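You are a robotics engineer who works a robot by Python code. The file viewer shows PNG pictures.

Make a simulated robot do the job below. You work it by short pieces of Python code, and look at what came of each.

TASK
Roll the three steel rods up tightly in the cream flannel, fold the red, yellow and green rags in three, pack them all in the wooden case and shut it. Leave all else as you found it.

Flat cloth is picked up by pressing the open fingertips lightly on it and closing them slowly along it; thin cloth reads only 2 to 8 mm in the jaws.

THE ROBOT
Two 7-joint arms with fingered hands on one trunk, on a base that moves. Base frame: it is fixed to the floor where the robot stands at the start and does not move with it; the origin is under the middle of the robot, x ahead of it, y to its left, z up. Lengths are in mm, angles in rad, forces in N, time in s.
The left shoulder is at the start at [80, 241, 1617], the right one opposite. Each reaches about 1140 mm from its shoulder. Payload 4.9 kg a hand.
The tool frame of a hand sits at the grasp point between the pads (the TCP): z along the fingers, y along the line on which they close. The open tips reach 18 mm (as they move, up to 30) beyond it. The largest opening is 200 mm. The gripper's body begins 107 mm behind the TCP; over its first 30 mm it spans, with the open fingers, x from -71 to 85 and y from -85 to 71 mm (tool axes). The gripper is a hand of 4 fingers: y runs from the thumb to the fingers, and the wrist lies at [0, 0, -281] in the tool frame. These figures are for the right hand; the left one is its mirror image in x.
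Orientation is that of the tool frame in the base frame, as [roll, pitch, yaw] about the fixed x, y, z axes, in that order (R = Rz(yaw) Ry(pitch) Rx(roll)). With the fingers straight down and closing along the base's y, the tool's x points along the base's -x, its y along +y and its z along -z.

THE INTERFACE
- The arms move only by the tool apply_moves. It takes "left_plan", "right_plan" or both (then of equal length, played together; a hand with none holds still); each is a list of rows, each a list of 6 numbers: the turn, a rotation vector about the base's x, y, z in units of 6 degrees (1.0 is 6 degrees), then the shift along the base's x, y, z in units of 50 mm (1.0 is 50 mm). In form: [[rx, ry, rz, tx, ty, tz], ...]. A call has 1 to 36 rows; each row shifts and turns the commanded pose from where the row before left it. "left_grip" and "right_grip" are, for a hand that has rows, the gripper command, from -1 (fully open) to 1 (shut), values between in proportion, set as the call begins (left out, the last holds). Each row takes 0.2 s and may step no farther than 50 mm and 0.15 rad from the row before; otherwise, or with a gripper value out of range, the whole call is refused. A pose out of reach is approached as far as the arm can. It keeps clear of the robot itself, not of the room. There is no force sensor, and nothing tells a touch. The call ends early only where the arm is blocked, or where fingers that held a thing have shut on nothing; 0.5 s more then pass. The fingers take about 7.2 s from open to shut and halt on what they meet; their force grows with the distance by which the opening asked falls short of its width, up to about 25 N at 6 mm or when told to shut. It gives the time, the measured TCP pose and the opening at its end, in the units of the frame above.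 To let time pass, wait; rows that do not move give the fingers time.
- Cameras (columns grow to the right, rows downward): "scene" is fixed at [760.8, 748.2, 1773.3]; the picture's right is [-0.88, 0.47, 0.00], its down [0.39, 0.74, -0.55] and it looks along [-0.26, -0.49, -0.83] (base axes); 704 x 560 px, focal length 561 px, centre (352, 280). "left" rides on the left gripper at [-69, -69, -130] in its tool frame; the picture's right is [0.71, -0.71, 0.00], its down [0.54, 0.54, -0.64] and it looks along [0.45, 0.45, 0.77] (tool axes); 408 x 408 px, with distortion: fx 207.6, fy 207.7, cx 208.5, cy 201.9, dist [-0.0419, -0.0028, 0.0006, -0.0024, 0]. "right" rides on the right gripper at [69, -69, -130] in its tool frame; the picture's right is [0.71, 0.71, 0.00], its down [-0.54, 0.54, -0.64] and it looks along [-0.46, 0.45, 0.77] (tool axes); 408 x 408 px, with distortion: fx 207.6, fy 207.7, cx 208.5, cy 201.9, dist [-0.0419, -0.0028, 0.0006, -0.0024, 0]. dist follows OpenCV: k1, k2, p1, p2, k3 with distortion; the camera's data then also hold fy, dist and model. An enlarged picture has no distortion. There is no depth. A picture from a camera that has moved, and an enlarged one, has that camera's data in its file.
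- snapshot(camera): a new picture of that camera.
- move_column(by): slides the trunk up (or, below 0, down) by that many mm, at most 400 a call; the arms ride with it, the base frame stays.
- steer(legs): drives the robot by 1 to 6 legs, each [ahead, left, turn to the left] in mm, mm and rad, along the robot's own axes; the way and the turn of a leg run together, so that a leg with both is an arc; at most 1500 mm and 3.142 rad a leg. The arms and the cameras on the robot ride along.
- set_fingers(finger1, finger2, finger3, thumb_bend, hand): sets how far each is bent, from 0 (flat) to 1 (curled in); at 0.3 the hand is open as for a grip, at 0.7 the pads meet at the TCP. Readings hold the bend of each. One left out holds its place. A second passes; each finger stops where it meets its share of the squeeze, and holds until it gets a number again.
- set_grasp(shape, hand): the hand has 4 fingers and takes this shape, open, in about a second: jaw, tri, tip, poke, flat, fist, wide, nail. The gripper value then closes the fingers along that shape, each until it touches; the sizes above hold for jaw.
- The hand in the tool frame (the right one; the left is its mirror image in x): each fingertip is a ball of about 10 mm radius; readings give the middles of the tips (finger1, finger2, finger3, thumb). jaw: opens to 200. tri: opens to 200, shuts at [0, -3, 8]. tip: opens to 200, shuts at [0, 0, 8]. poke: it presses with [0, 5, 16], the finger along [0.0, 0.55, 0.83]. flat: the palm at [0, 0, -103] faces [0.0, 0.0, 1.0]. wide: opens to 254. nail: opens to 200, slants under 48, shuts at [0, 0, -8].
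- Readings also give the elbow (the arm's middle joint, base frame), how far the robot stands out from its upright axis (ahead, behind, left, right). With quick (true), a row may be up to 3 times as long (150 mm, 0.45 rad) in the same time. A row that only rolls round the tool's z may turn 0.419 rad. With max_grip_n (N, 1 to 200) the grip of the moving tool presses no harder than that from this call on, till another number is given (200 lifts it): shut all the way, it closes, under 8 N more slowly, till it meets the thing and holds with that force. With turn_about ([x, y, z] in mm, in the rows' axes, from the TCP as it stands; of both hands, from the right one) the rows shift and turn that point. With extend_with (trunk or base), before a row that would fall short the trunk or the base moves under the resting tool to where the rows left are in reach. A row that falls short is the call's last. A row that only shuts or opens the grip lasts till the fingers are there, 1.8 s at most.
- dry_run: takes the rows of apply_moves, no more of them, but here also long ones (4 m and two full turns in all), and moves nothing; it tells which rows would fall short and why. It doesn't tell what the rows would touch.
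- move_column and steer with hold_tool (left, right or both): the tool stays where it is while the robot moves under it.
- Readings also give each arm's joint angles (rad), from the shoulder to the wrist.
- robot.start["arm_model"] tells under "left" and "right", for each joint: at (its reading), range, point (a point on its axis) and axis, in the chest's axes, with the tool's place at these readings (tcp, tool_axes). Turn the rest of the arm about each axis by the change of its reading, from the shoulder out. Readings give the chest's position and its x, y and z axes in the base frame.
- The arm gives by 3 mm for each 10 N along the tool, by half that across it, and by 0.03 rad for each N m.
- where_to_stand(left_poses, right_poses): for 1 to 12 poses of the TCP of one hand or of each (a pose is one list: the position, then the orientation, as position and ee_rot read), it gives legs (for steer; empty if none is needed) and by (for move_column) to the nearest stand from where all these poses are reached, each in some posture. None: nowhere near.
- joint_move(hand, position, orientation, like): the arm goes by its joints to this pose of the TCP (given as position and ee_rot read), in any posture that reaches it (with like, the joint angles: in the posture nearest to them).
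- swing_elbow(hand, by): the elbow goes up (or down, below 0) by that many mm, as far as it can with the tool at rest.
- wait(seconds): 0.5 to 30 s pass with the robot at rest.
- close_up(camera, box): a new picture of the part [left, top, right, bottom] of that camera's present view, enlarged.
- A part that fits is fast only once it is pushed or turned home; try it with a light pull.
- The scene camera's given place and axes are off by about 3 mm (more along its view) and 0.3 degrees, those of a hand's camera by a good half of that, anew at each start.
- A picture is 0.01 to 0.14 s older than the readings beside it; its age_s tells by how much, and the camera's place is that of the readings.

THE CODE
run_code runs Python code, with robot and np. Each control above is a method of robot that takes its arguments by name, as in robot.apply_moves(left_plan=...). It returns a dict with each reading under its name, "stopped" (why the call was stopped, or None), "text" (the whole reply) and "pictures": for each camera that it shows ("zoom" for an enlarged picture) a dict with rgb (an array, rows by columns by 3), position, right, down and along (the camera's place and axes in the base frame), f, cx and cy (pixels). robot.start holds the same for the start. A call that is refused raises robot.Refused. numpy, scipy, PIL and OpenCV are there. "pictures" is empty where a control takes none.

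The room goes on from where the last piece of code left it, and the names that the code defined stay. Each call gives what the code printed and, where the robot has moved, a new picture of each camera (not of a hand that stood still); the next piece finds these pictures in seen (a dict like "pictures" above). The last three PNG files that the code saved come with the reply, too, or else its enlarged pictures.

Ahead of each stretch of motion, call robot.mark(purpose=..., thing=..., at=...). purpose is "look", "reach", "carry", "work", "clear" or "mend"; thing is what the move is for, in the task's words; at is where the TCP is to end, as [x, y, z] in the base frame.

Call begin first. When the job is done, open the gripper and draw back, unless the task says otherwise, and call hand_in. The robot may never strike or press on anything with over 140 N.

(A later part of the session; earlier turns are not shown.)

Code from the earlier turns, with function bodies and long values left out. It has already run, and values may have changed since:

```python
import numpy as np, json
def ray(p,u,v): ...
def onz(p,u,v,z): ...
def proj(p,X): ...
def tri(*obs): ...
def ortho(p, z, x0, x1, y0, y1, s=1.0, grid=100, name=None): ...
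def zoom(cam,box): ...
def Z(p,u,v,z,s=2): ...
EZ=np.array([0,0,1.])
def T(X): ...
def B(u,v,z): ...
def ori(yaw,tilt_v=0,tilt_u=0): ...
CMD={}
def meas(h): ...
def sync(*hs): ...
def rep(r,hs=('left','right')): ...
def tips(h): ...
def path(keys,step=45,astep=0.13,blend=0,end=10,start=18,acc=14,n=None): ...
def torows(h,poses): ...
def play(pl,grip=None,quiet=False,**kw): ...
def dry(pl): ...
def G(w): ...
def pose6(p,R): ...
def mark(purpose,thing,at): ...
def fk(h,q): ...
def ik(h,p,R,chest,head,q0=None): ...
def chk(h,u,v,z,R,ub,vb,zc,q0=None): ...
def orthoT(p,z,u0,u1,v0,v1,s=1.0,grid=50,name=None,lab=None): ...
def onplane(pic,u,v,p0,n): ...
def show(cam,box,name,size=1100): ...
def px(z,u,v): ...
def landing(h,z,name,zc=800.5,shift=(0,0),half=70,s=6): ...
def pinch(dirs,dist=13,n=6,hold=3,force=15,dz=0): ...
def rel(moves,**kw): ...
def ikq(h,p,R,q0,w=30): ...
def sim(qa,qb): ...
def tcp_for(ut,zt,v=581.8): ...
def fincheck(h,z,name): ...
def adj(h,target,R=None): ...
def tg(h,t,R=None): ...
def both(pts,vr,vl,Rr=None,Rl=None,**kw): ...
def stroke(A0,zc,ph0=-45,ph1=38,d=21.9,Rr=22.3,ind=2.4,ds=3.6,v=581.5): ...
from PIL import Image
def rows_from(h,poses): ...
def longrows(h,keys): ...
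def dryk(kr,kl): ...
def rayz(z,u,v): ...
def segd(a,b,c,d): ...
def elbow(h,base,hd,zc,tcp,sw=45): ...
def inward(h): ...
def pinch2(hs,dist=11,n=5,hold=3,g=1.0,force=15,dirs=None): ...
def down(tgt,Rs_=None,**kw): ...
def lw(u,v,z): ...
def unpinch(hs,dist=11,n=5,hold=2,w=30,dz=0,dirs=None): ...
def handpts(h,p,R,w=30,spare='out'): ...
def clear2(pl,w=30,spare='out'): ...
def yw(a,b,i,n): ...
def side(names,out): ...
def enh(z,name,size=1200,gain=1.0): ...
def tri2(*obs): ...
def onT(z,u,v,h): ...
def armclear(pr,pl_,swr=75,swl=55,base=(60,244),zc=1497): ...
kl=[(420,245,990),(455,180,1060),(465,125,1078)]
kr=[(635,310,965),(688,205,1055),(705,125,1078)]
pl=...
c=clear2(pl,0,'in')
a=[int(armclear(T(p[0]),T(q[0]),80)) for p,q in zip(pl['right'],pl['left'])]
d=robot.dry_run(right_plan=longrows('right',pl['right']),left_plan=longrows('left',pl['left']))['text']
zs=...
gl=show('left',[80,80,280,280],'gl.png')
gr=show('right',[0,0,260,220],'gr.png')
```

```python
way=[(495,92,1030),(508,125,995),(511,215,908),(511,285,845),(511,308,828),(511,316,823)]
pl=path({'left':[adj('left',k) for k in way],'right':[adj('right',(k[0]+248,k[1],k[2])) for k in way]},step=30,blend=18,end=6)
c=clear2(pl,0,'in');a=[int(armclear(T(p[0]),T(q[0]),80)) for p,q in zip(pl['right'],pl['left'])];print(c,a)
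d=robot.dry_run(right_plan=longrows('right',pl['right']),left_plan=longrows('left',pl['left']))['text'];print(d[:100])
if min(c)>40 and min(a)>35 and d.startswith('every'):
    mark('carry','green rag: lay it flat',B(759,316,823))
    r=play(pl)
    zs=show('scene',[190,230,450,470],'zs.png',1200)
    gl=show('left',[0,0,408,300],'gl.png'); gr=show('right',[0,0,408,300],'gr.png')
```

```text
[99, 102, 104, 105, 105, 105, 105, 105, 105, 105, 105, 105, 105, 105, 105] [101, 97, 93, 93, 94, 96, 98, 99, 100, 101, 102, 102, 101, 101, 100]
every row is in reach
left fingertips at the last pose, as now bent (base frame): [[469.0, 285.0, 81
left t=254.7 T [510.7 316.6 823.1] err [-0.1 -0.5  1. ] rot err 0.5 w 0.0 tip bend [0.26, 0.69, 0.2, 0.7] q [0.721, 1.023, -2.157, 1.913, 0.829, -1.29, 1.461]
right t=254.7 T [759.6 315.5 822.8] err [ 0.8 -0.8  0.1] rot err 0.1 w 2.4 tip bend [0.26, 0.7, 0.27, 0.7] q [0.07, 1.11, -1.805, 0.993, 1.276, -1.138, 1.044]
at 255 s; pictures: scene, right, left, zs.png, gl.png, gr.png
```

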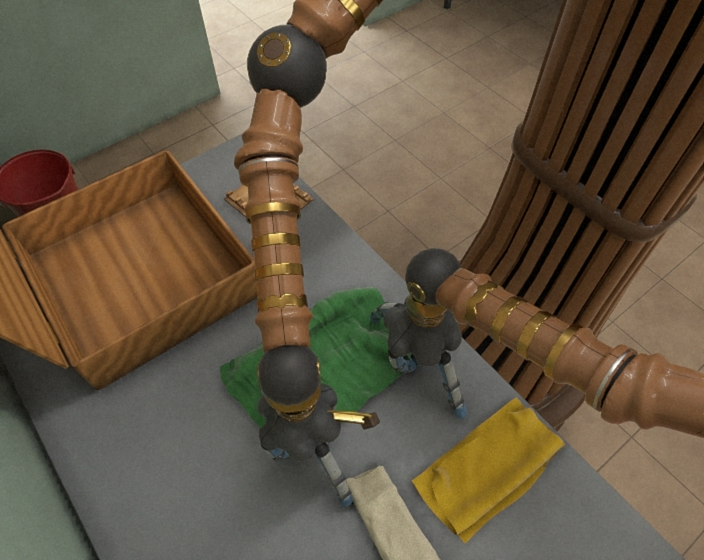

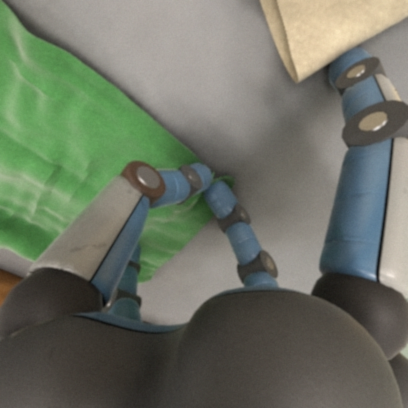

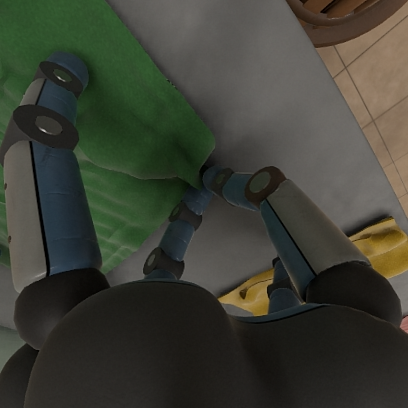

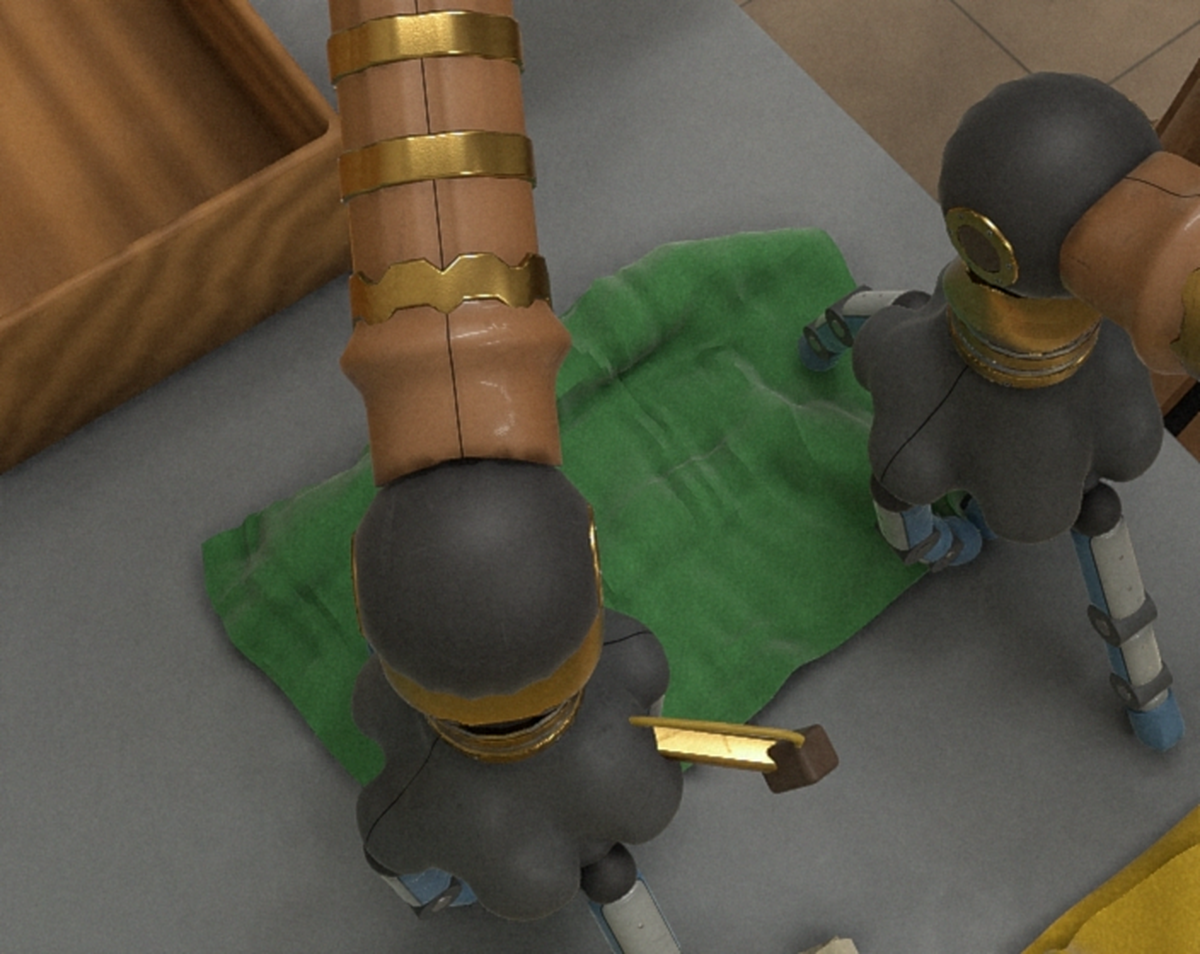

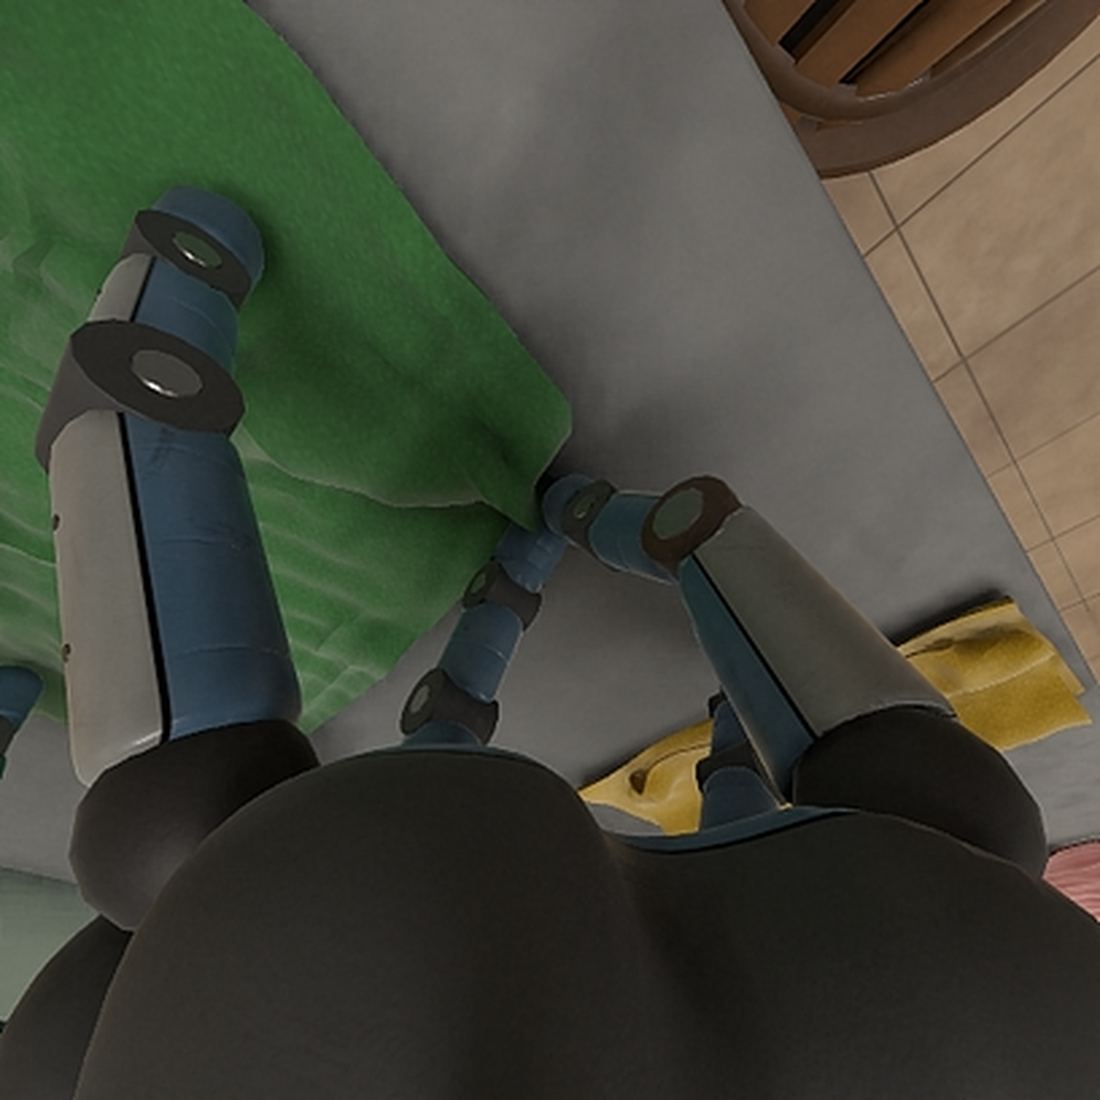

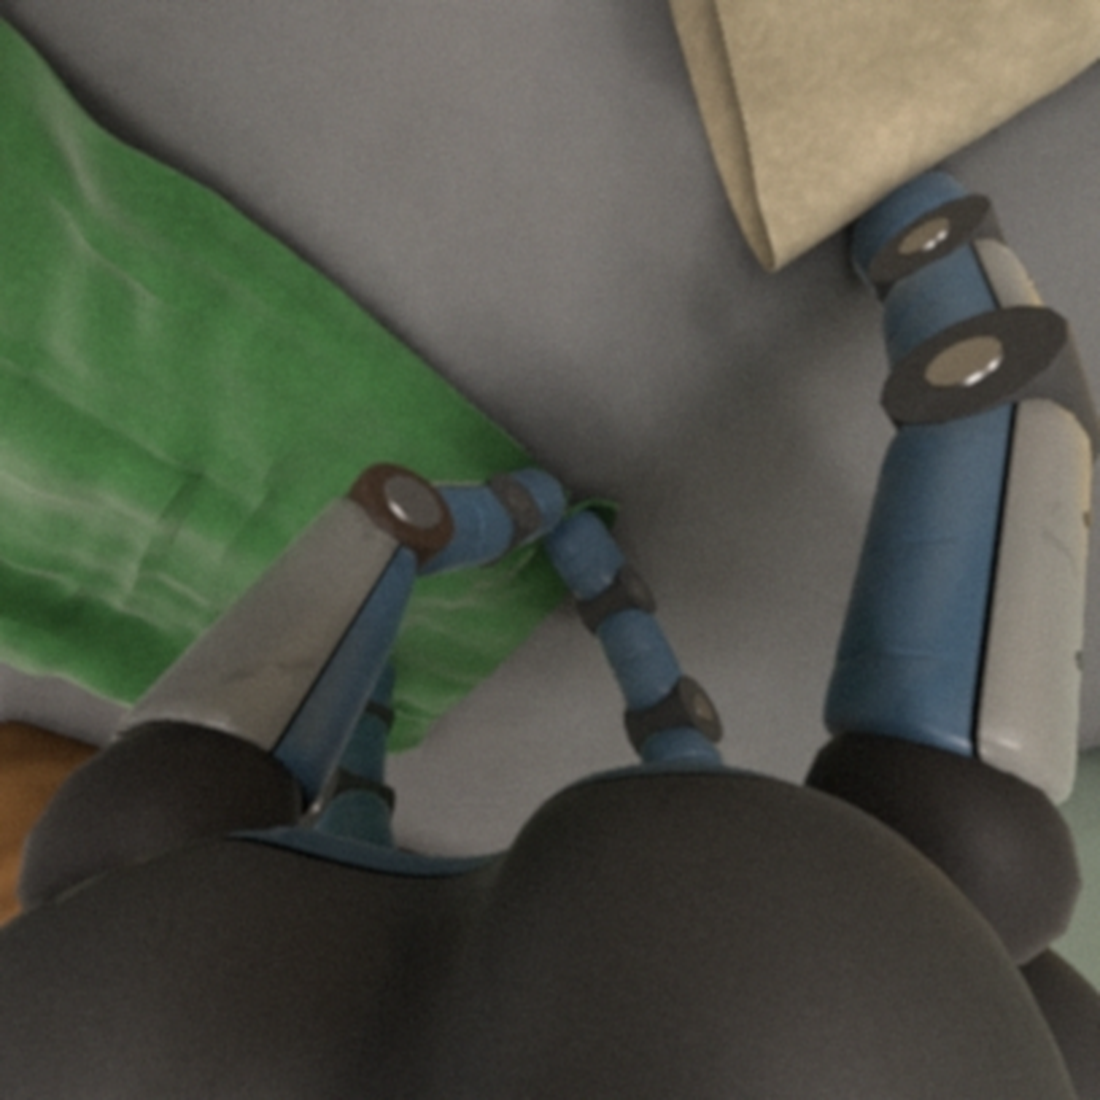

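```python
mark('clear','green rag: let go',B(770,316,875))
pr,Rr=CMD['right'];pl0,Rl=CMD['left']
plan={'right':[(pr+EZ*z,ori(-90+y)) for z,y in ((0,-2),(-2,-4),(-3,-5))],'left':[(pl0+B(-1,dv,z),Rl) for dv,z in ((-1,12),(-3,24),(-4,30))]}
r=play(plan,quiet=True)
pr,Rr=CMD['right'];pl0,Rl=CMD['left']
plan={'right':[(pr+B(10*f,-2*f,0),ori(-95-5*f)) for f in (.2,.4,.6,.8,1,1,1)],'left':[(pl0+B(-10*f,0,0),Rl) for f in (.2,.4,.6,.8,1,1,1)]}
r=play(plan,grip={'right':G(25),'left':G(25)})
r=play(rel({'right':[(0,0,55)],'left':[(0,0,25)]}))
gl=show('left',[0,0,408,300],'gl.png'); gr=show('right',[0,0,408,300],'gr.png')
zs=show('scene',[190,230,450,470],'zs.png',1200)
```

```text
right t=257.4 T [769.1 314.6 820.9] err [0.3 0.2 1.2] rot err 0.4 w 23.6 tip bend [0.0, 0.65, 0.0, 0.66] q [0.047, 1.094, -1.765, 0.932, 1.278, -1.148, 1.166]
left t=257.4 T [499.8 311.9 853.2] err [-0.  -1.2  1.1] rot err 0.5 w 25.3 tip bend [0.0, 0.65, 0.0, 0.65] q [0.723, 1.047, -2.14, 1.991, 0.843, -1.342, 1.503]
right t=258.7 T [769.1 314.5 875.5] err [0.2 0.1 0.8] rot err 0.2 w 25.3 tip bend [0.0, 0.65, 0.0, 0.65] q [0.112, 1.162, -1.768, 1.087, 1.278, -1.22, 1.25]
left t=258.7 T [500.1 312.5 878.2] err [ 0.3 -0.7  1.1] rot err 0.5 w 25.3 tip bend [0.0, 0.65, 0.0, 0.65] q [0.73, 1.068, -2.112, 2.04, 0.867, -1.381, 1.513]
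at 259 s; pictures: scene, right, left, gl.png, gr.png, zs.png
```

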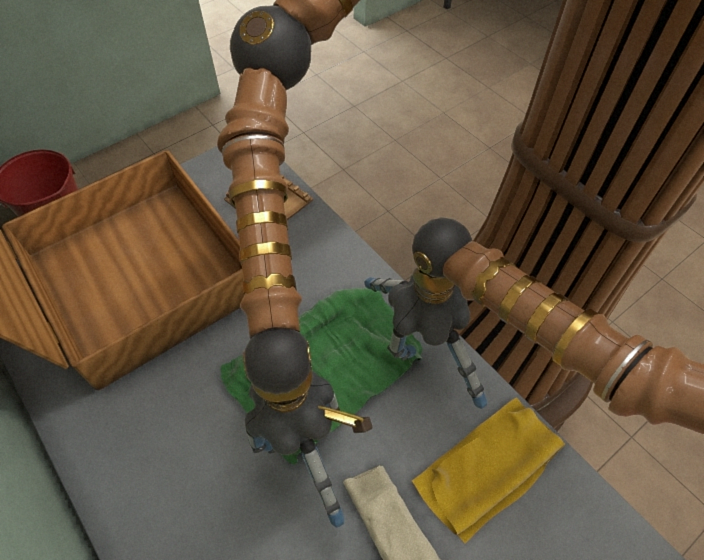

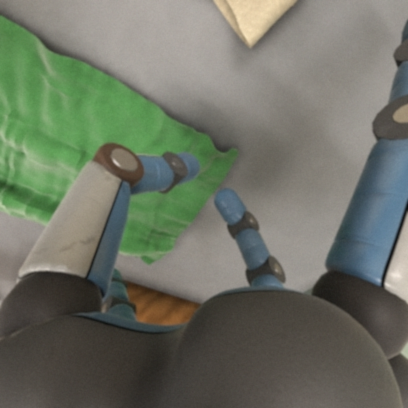

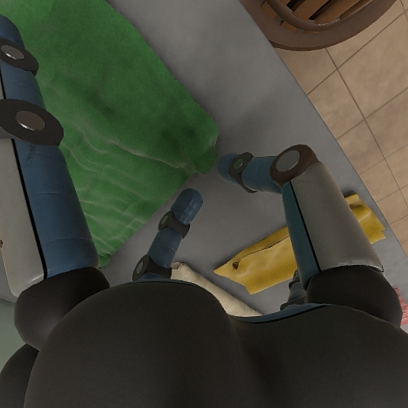

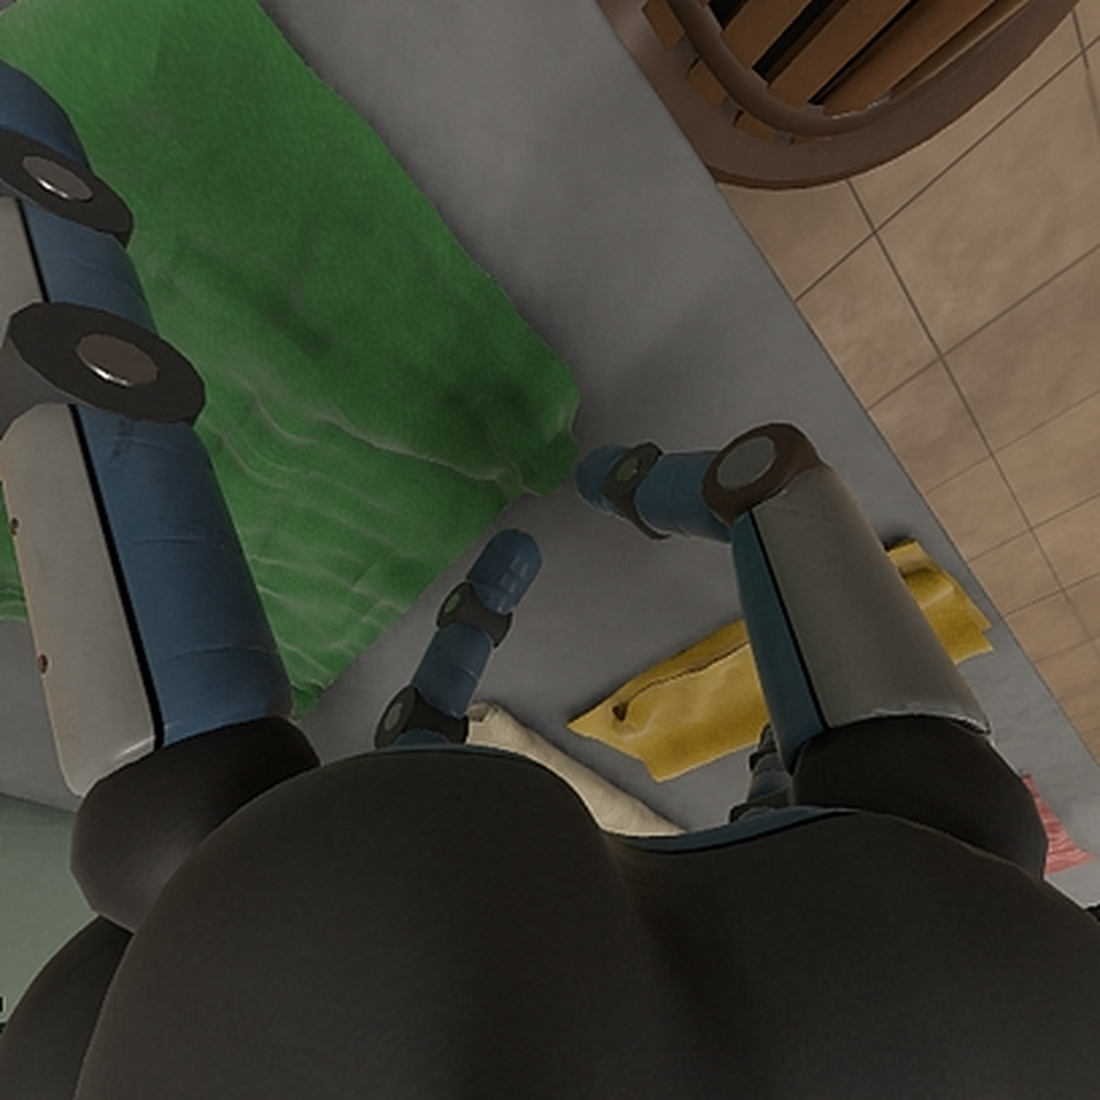

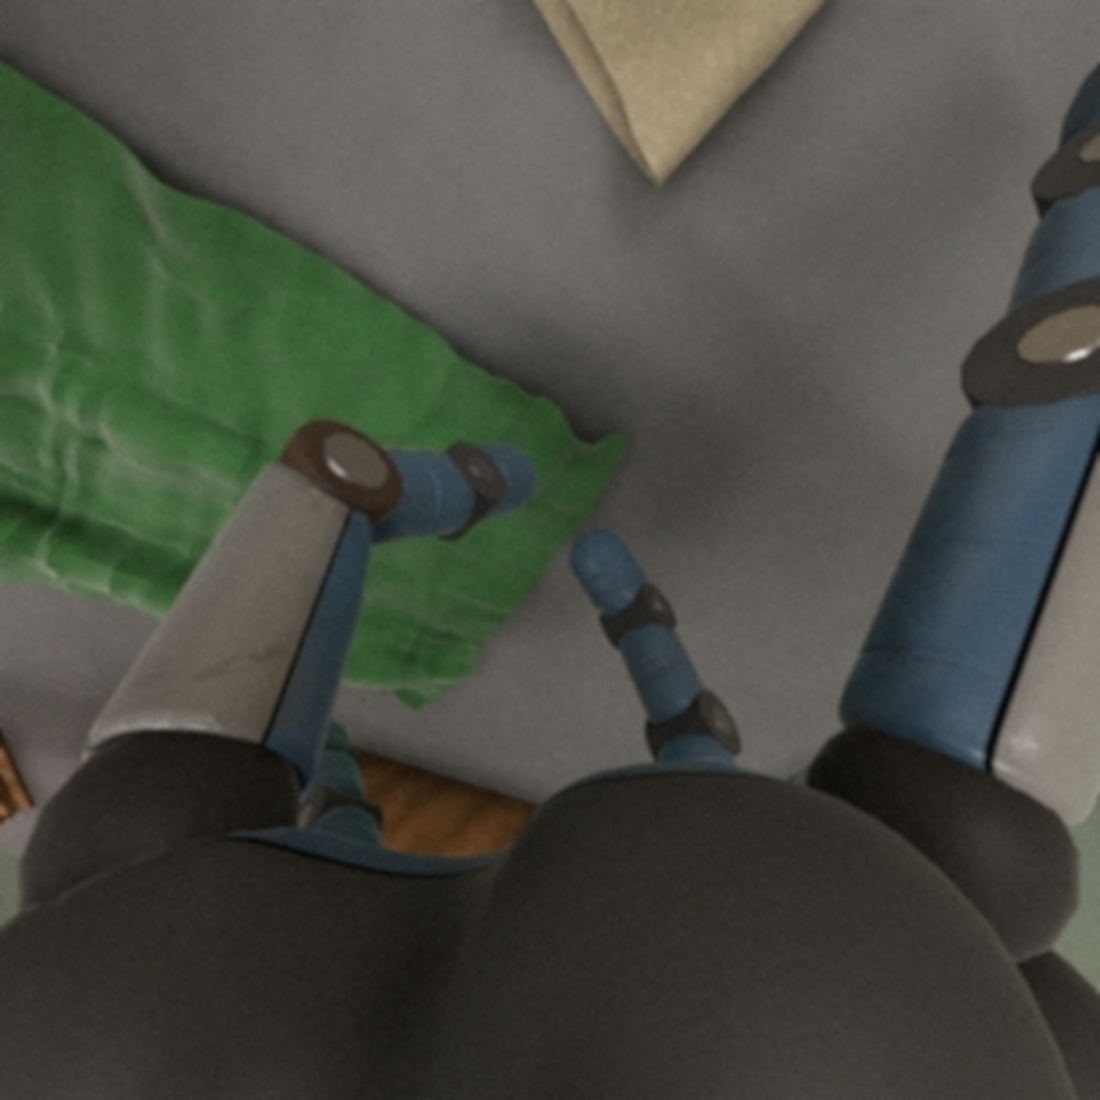

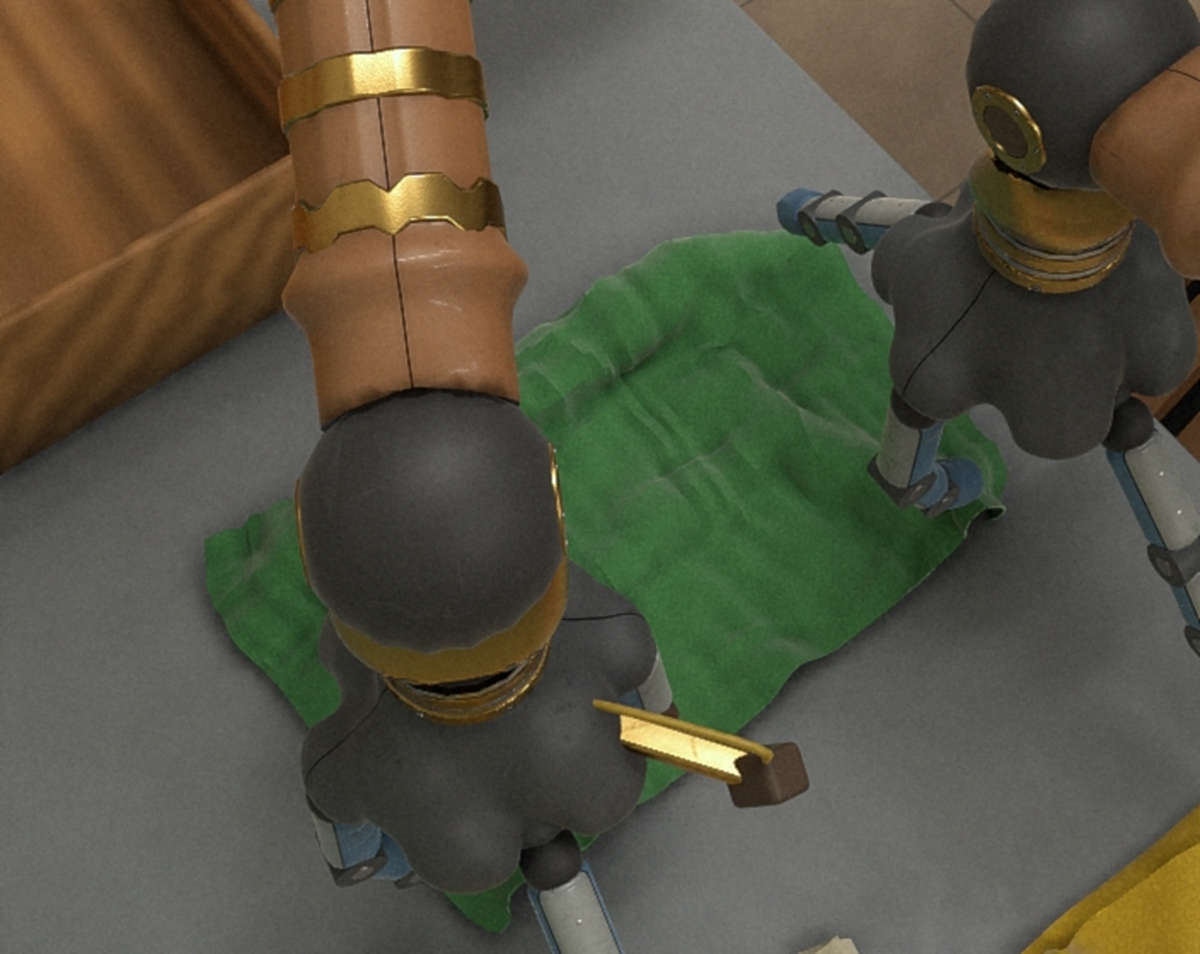

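```python
orthoT(zs,805,440,840,60,380,s=2.4,grid=20,name='a.png'); orthoT(gr,805,440,840,60,380,s=2.4,grid=20,name='b.png'); side(['a.png','b.png'],'c.png')
z1=show('scene',[300,275,400,345],'z1.png'); z2=show('scene',[212,345,272,410],'z2.png',800)
```

```text
at 259 s; pictures: c.png, z1.png, z2.png
```

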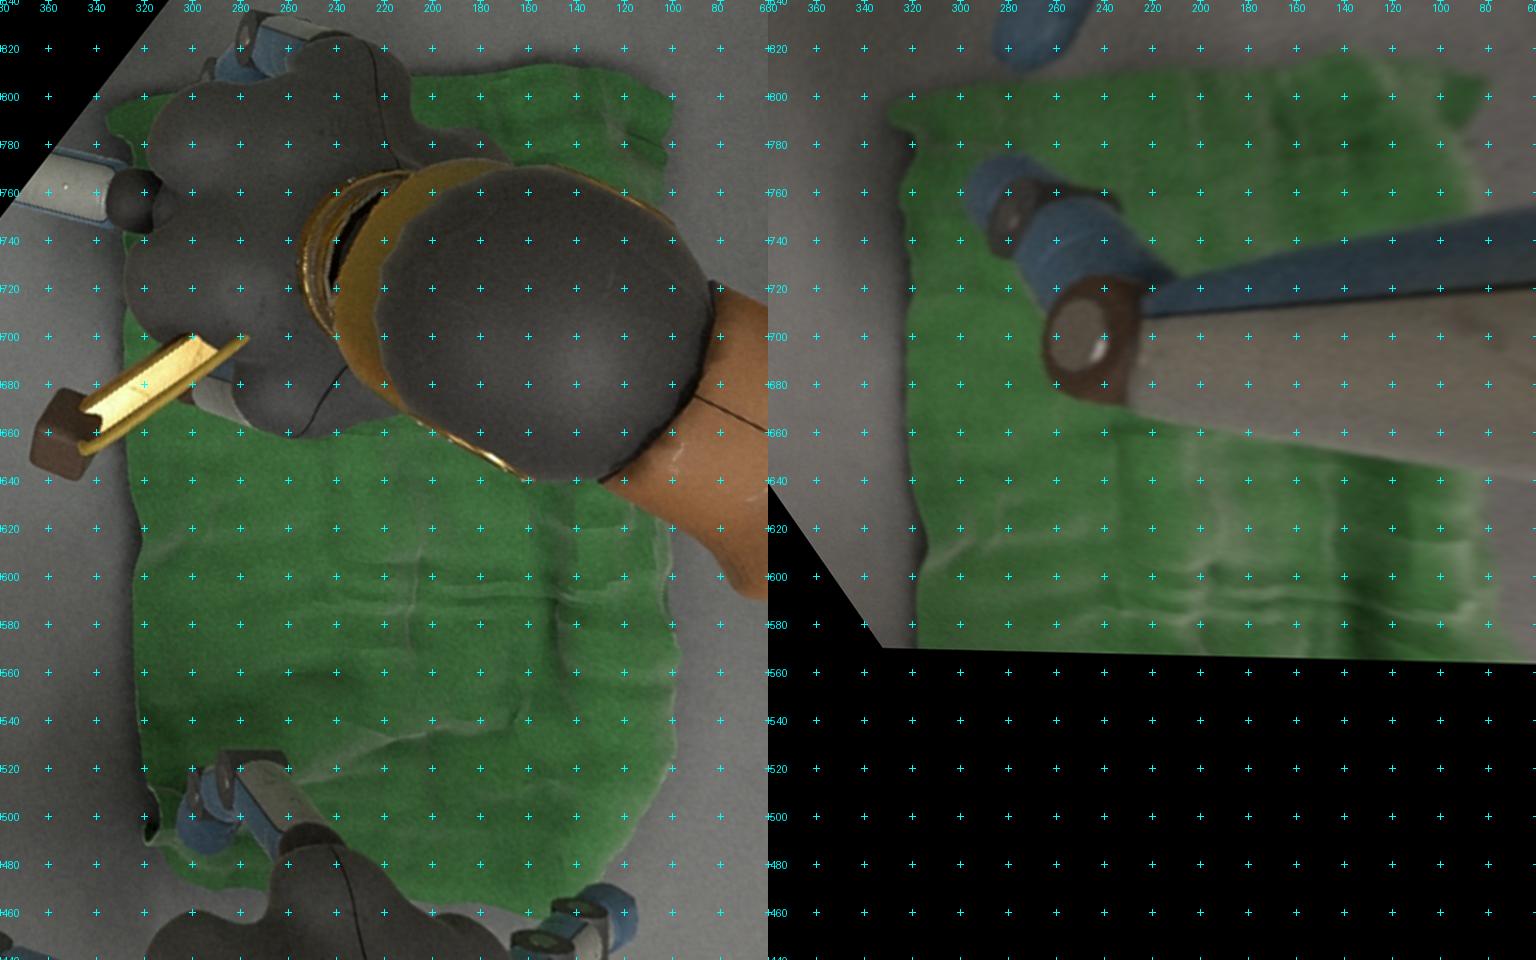

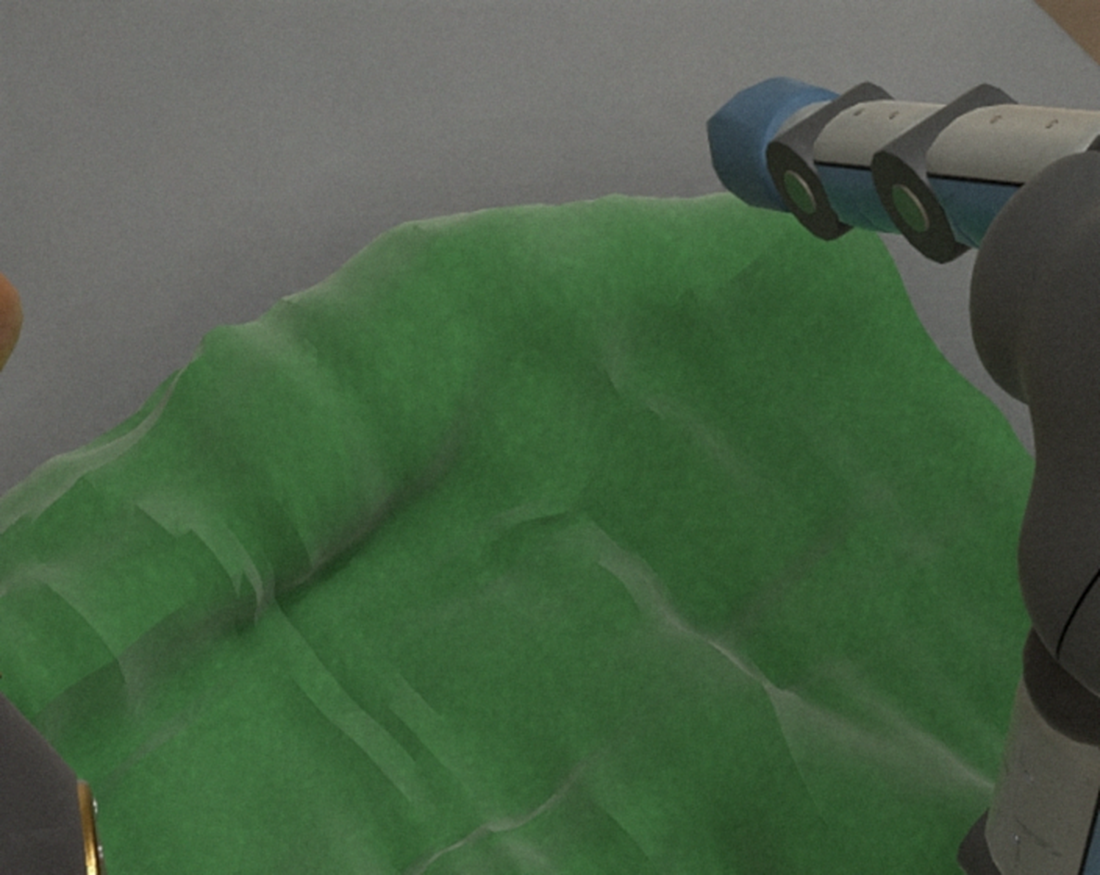

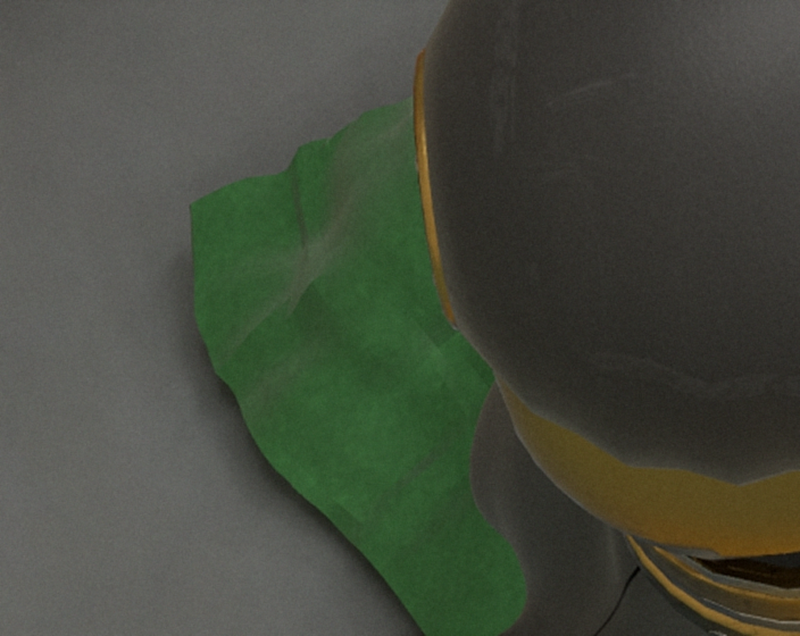

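```python
pl=path({'right':[tg('right',(795,200,885),ori(-60)),tg('right',(801,138,872),ori(-20)),tg('right',(801,131,848),ori(-11))],
         'left':[tg('left',(570,325,885),ori(-125)),tg('left',(760,312,872),ori(-166)),tg('left',(797,302,848),ori(-171))]},blend=25,astep=0.14)
c=clear2(pl,25);a=[int(armclear(T(p[0]),T(q[0]),75)) for p,q in zip(pl['right'],pl['left'])];print(c,a)
d=robot.dry_run(right_plan=longrows('right',pl['right']),left_plan=longrows('left',pl['left']))['text'];print(d[:100])
if min(c)>18 and min(a)>35 and d.startswith('every'):
    mark('reach','green rag: corners of its far edge',B(801,131,818))
    r=play(pl,grip={'right':G(28),'left':G(28)})
    zr=show('right',[130,80,310,260],'zr.png'); zl=show('left',[100,80,280,260],'zl.png')
    landing('right',zr,'a.png',zc=806); landing('left',zl,'b.png',zc=804); side(['b.png','a.png'],'c.png')
    Image.open('zr.png').save('zr2.png');Image.open('zl.png').save('zl2.png')
```

```text
[121, 111, 88, 72, 67, 68, 51, 10, 7, 33, 53, 40, 31, 29] [116, 119, 124, 130, 137, 140, 128, 110, 93, 81, 74, 70, 68, 67]
every row is in reach
left fingertips at the last pose, as now bent (base frame): [[597.0, 387.0, 86
at 259 s; pictures: scene
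```

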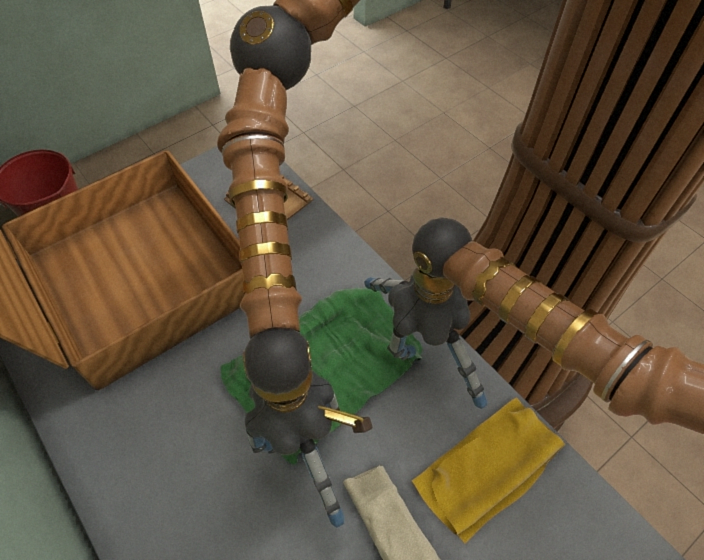

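```python
pl=path({'right':[tg('right',(795,170,885),ori(-35)),tg('right',(801,132,870),ori(-12)),tg('right',(801,131,848),ori(-11))],
         'left':[tg('left',(590,345,885),ori(-145)),tg('left',(775,318,872),ori(-170)),tg('left',(797,302,848),ori(-171))]},blend=25,astep=0.14)
c=clear2(pl,25);a=[int(armclear(T(p[0]),T(q[0]),75)) for p,q in zip(pl['right'],pl['left'])];print(c,a)
def ok(pl): 
    d=robot.dry_run(**{h+'_plan':longrows(h,pl[h]) for h in pl})['text']; 
    if not d.startswith('every'): print(d)
    return d.startswith('every')
if min(c)>18 and min(a)>35 and ok(pl):
    mark('reach','green rag: corners of its far edge',B(801,131,818))
    r=play(pl,grip={'right':G(28),'left':G(28)})
    zr=show('right',[130,80,310,260],'zr.png'); zl=show('left',[100,80,280,260],'zl.png')
    landing('right',zr,'a.png',zc=806); landing('left',zl,'b.png',zc=804); side(['b.png','a.png'],'c.png')
    Image.open('zr.png').save('zr2.png');Image.open('zl.png').save('zl2.png')
```

```text
[122, 113, 91, 75, 66, 68, 78, 58, 48, 42, 47, 65, 62, 44, 33, 29] [115, 118, 123, 127, 133, 139, 146, 153, 159, 147, 123, 103, 89, 79, 71, 67]
right t=262.8 T [802.1 130.1 848.7] err [ 0.5 -0.4  0.3] rot err 0.4 w 28.9 tip bend [0.0, 0.64, 0.0, 0.64] q [0.401, 1.215, -1.941, 1.161, 1.361, -1.1, -0.497]
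left t=262.8 T [796.6 300.  848. ] err [ 0.  -2.   0.6] rot err 0.4 w 28.1 tip bend [0.0, 0.64, 0.0, 0.64] q [0.279, 1.257, -2.007, 1.117, 1.454, -1.052, -0.475]
at 263 s; pictures: scene, right, left, c.png, zr2.png, zl2.png
```

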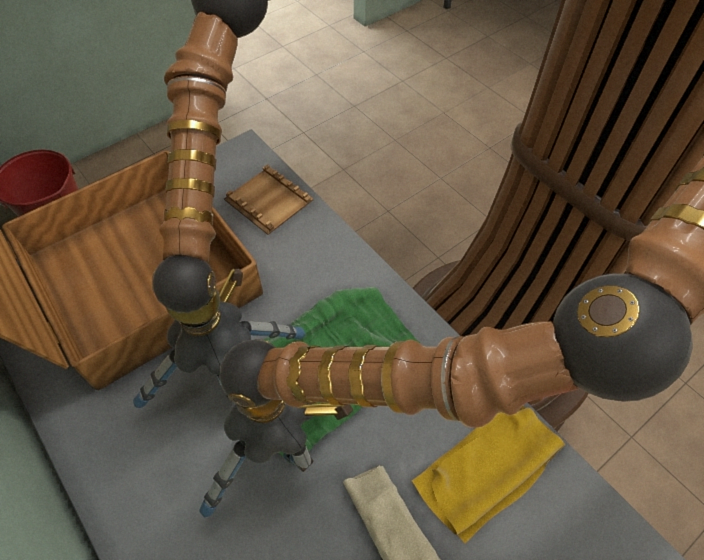

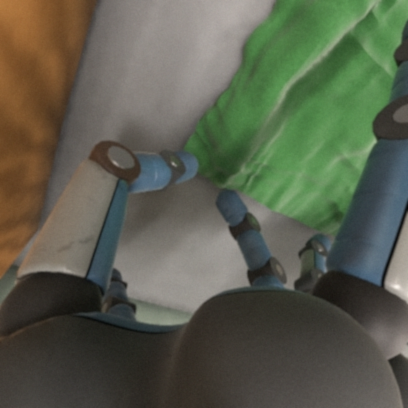

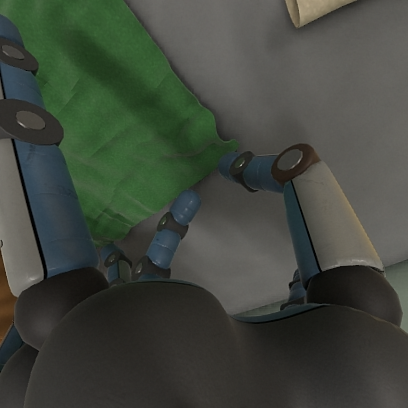

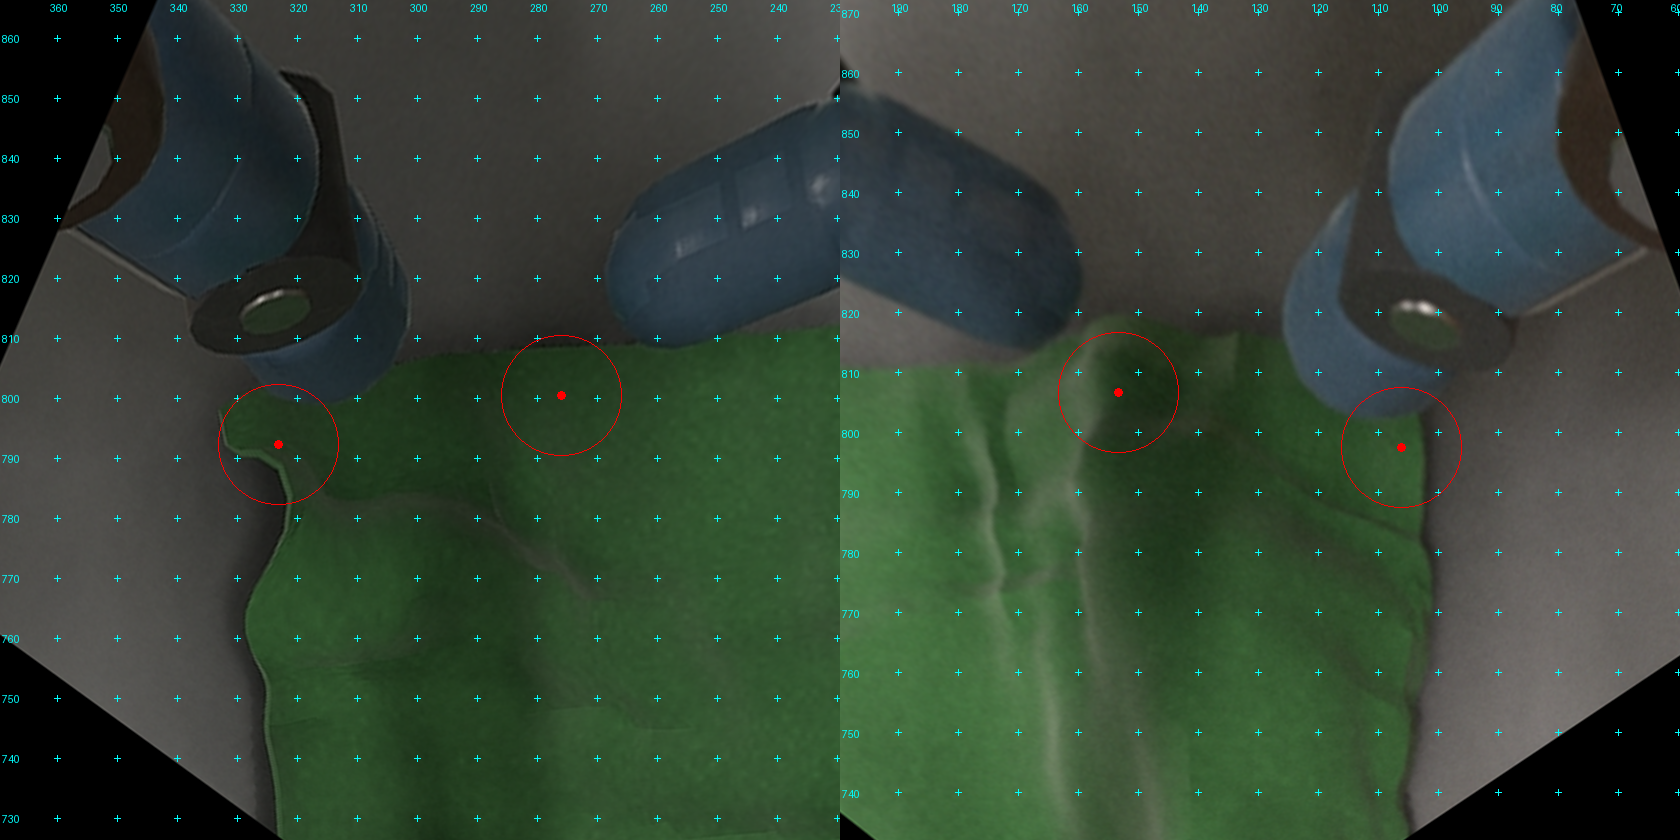

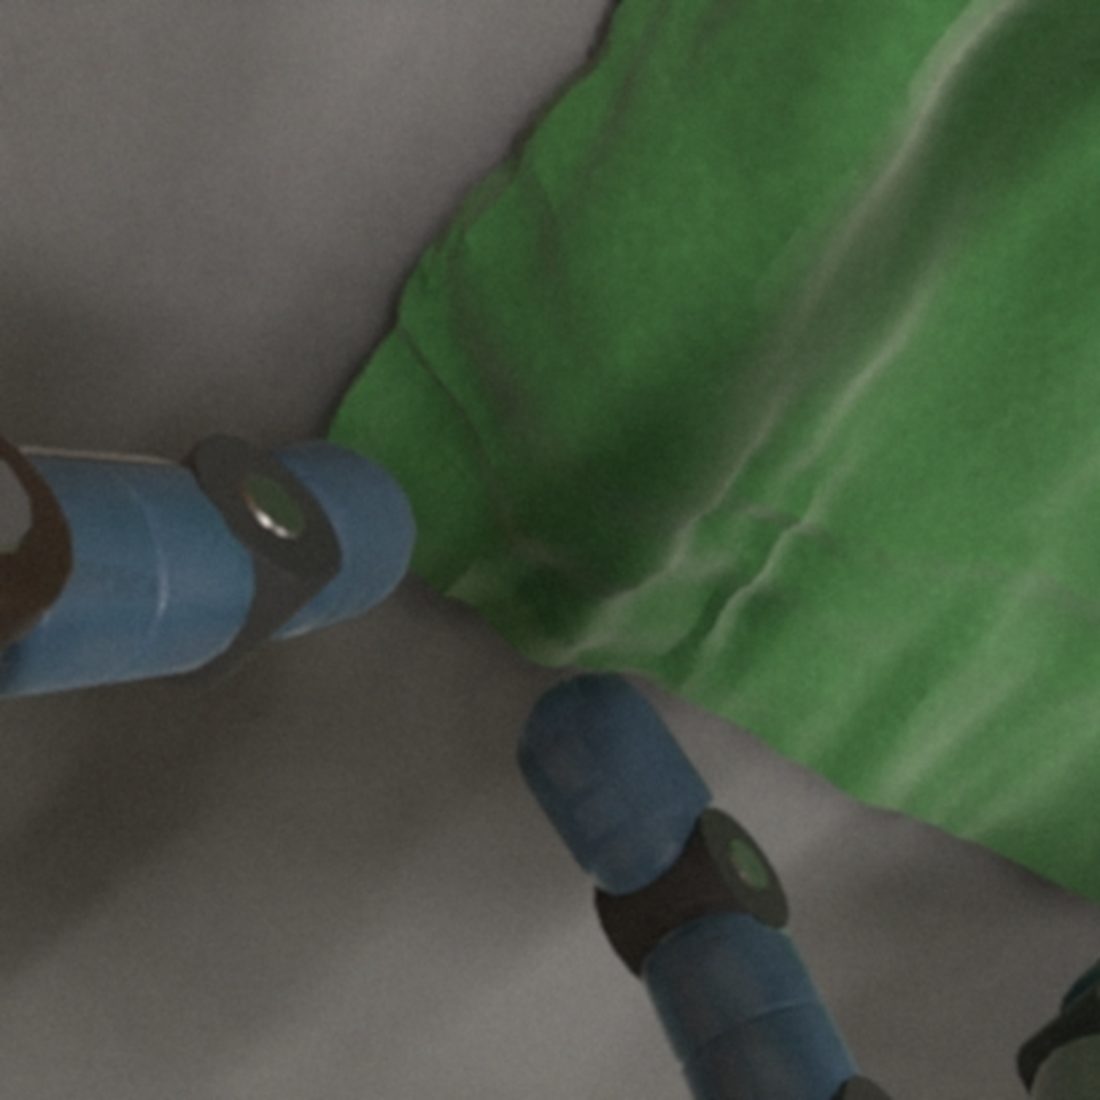

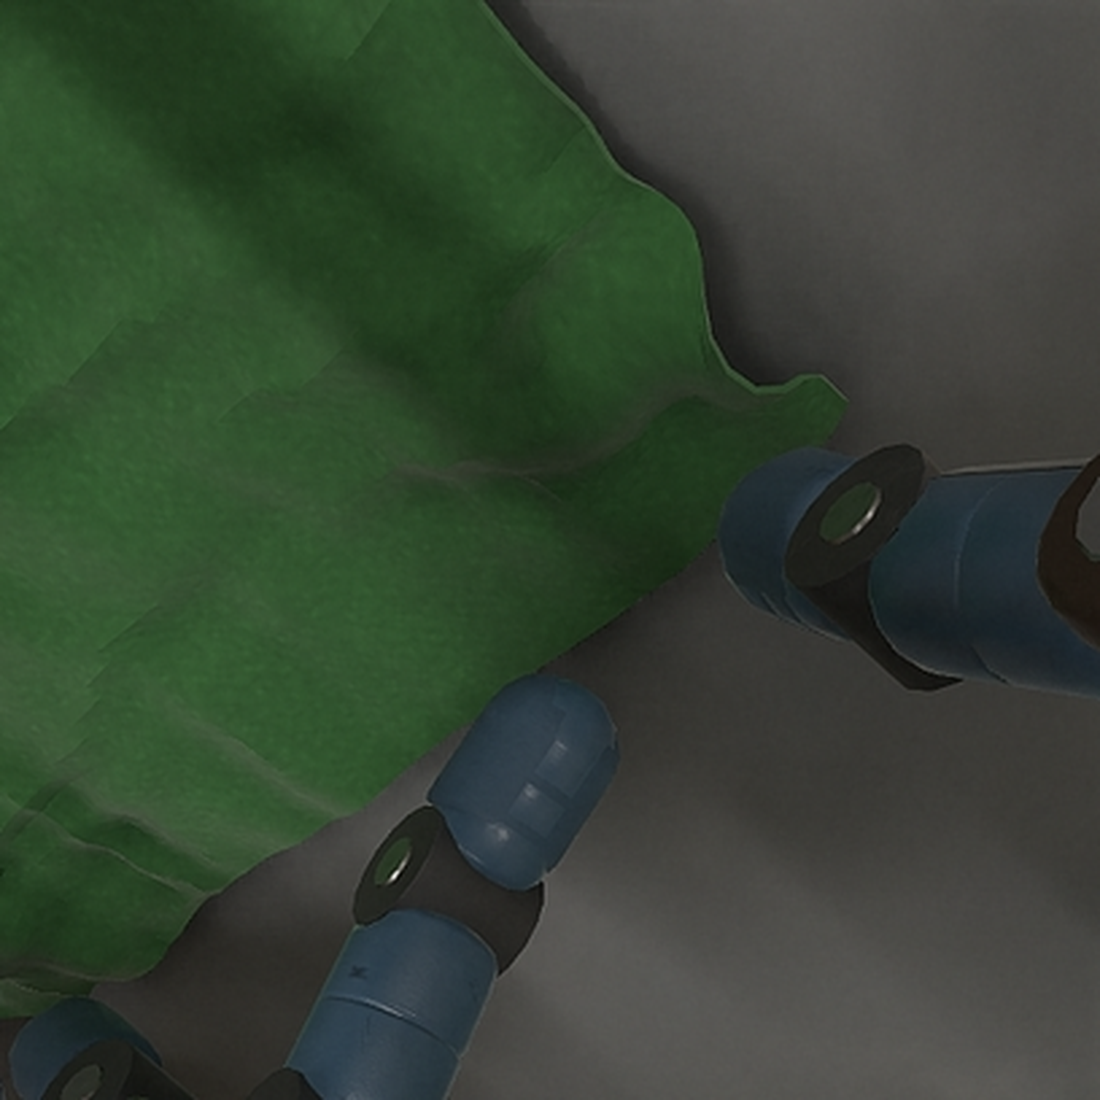

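```python
r=down({'right':(800.3,131.2,817.8),'left':(799.5,301.5,817.8)},{'right':ori(-7.5),'left':ori(-171.5)},n=4)
r=pinch2(('right','left'),dist=3)
mark('work','green rag: fold it in three',B(600,130,1040))
r=play(rel({'right':[(-10,0,35)],'left':[(-10,0,35)]}))
zr=show('right',[130,80,330,280],'a.png',700); zl=show('left',[80,80,280,280],'b.png',700); side(['b.png','a.png'],'c.png')
```

```text
right t=264.1 T [800.  132.2 819.8] err [0.2 0.7 2.3] rot err 0.2 w 29.5 tip bend [0.0, 0.65, 0.0, 0.64] q [0.368, 1.176, -1.957, 1.087, 1.361, -1.059, -0.585]
left t=264.1 T [799.9 302.3 819.9] err [ 0.4 -1.2  2.7] rot err 0.2 w 28.3 tip bend [0.0, 0.64, 0.0, 0.64] q [0.253, 1.204, -2.0, 1.028, 1.447, -1.023, -0.532]
right t=267.2 T [800.5 134.5 818.3] err [ 0.4 -0.1  0.8] rot err 0.2 w 5.1 tip bend [0.26, 0.71, 0.2, 0.69] q [0.361, 1.175, -1.955, 1.079, 1.361, -1.061, -0.585]
left t=267.2 T [800.5 299.2 820.2] err [ 0.6 -1.3  3. ] rot err 0.2 w 0.0 tip bend [0.26, 0.68, 0.26, 0.7] q [0.248, 1.204, -1.997, 1.026, 1.445, -1.025, -0.531]
t: 268.4
left_position: [726.9, 431.3, 853.1]
left_ee_rot: [3.138, 0.003, 0.321]
left_grip_width: 0.0
left_shape: tip
left_bend: [0.26, 0.68, 0.26, 0.7]
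left_fingertips: [[-115.6, -0.3, 5.5], [0.7, 13.7, 7.9], [114.4, -0.3, 5.9], [0.9, -4.4, 8.1]]
left_joint angles: [0.297, 1.267, -2.012, 1.162, 1.44, -1.049, -0.454]
left_elbow: [442.0, 657.0, 1347.0]
right_position: [755.6, 268.6, 853.2]
right_ee_rot: [-3.14, 0.0, -3.102]
right_grip_width: 0.0
right_shape: tip
right_bend: [0.0, 0.7, 0.0, 0.7]
right_fingertips: [[141.2, -0.2, -10.3], [-0.1, 9.3, 8.7], [-142.5, -0.7, -9.8], [0.5, -6.8, 8.9]]
right_joint angles: [0.417, 1.223, -1.953, 1.215, 1.342, -1.105, -0.515]
right_elbow: [545.0, -38.0, 1331.0]
left joints allow a turn about the tool's z of: [2.443, -3.491]
right joints allow a turn about the tool's z of: [3.665, -2.443]
trunk travel left (down, up): [-516.0, 324.0]
robot x, y, heading: [11.1, 250.7, 0.175]
stands out: [890.0, 300.0, 420.0, 460.0]
chest position: [21.3, 249.3, 1497.6]
chest axes: [[0.9849, 0.1733, -0.006], [-0.1733, 0.9849, 0.0002], [0.0059, 0.0009, 1.0]]
stopped in row 3 (right hand): the held thing left the tool; the commanded pose is now the measured one
STOPPED stopped in row 3 (right hand): the held thing left the tool; the commanded pose is now the measured one
right t=268.4 T [790.6 134.4 853.2] err [ 0.4 -0.2  0.7] rot err 0.2 w 0.0 tip bend [0.0, 0.7, 0.0, 0.7] q [0.417, 1.223, -1.953, 1.215, 1.342, -1.105, -0.515]
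left t=268.4 T [790.3 299.6 853.1] err [ 0.4 -0.9  0.9] rot err 0.3 w 0.0 tip bend [0.26, 0.68, 0.26, 0.7] q [0.297, 1.267, -2.012, 1.162, 1.44, -1.049, -0.454]
at 268 s; pictures: scene, right, left, a.png, b.png, c.png
```

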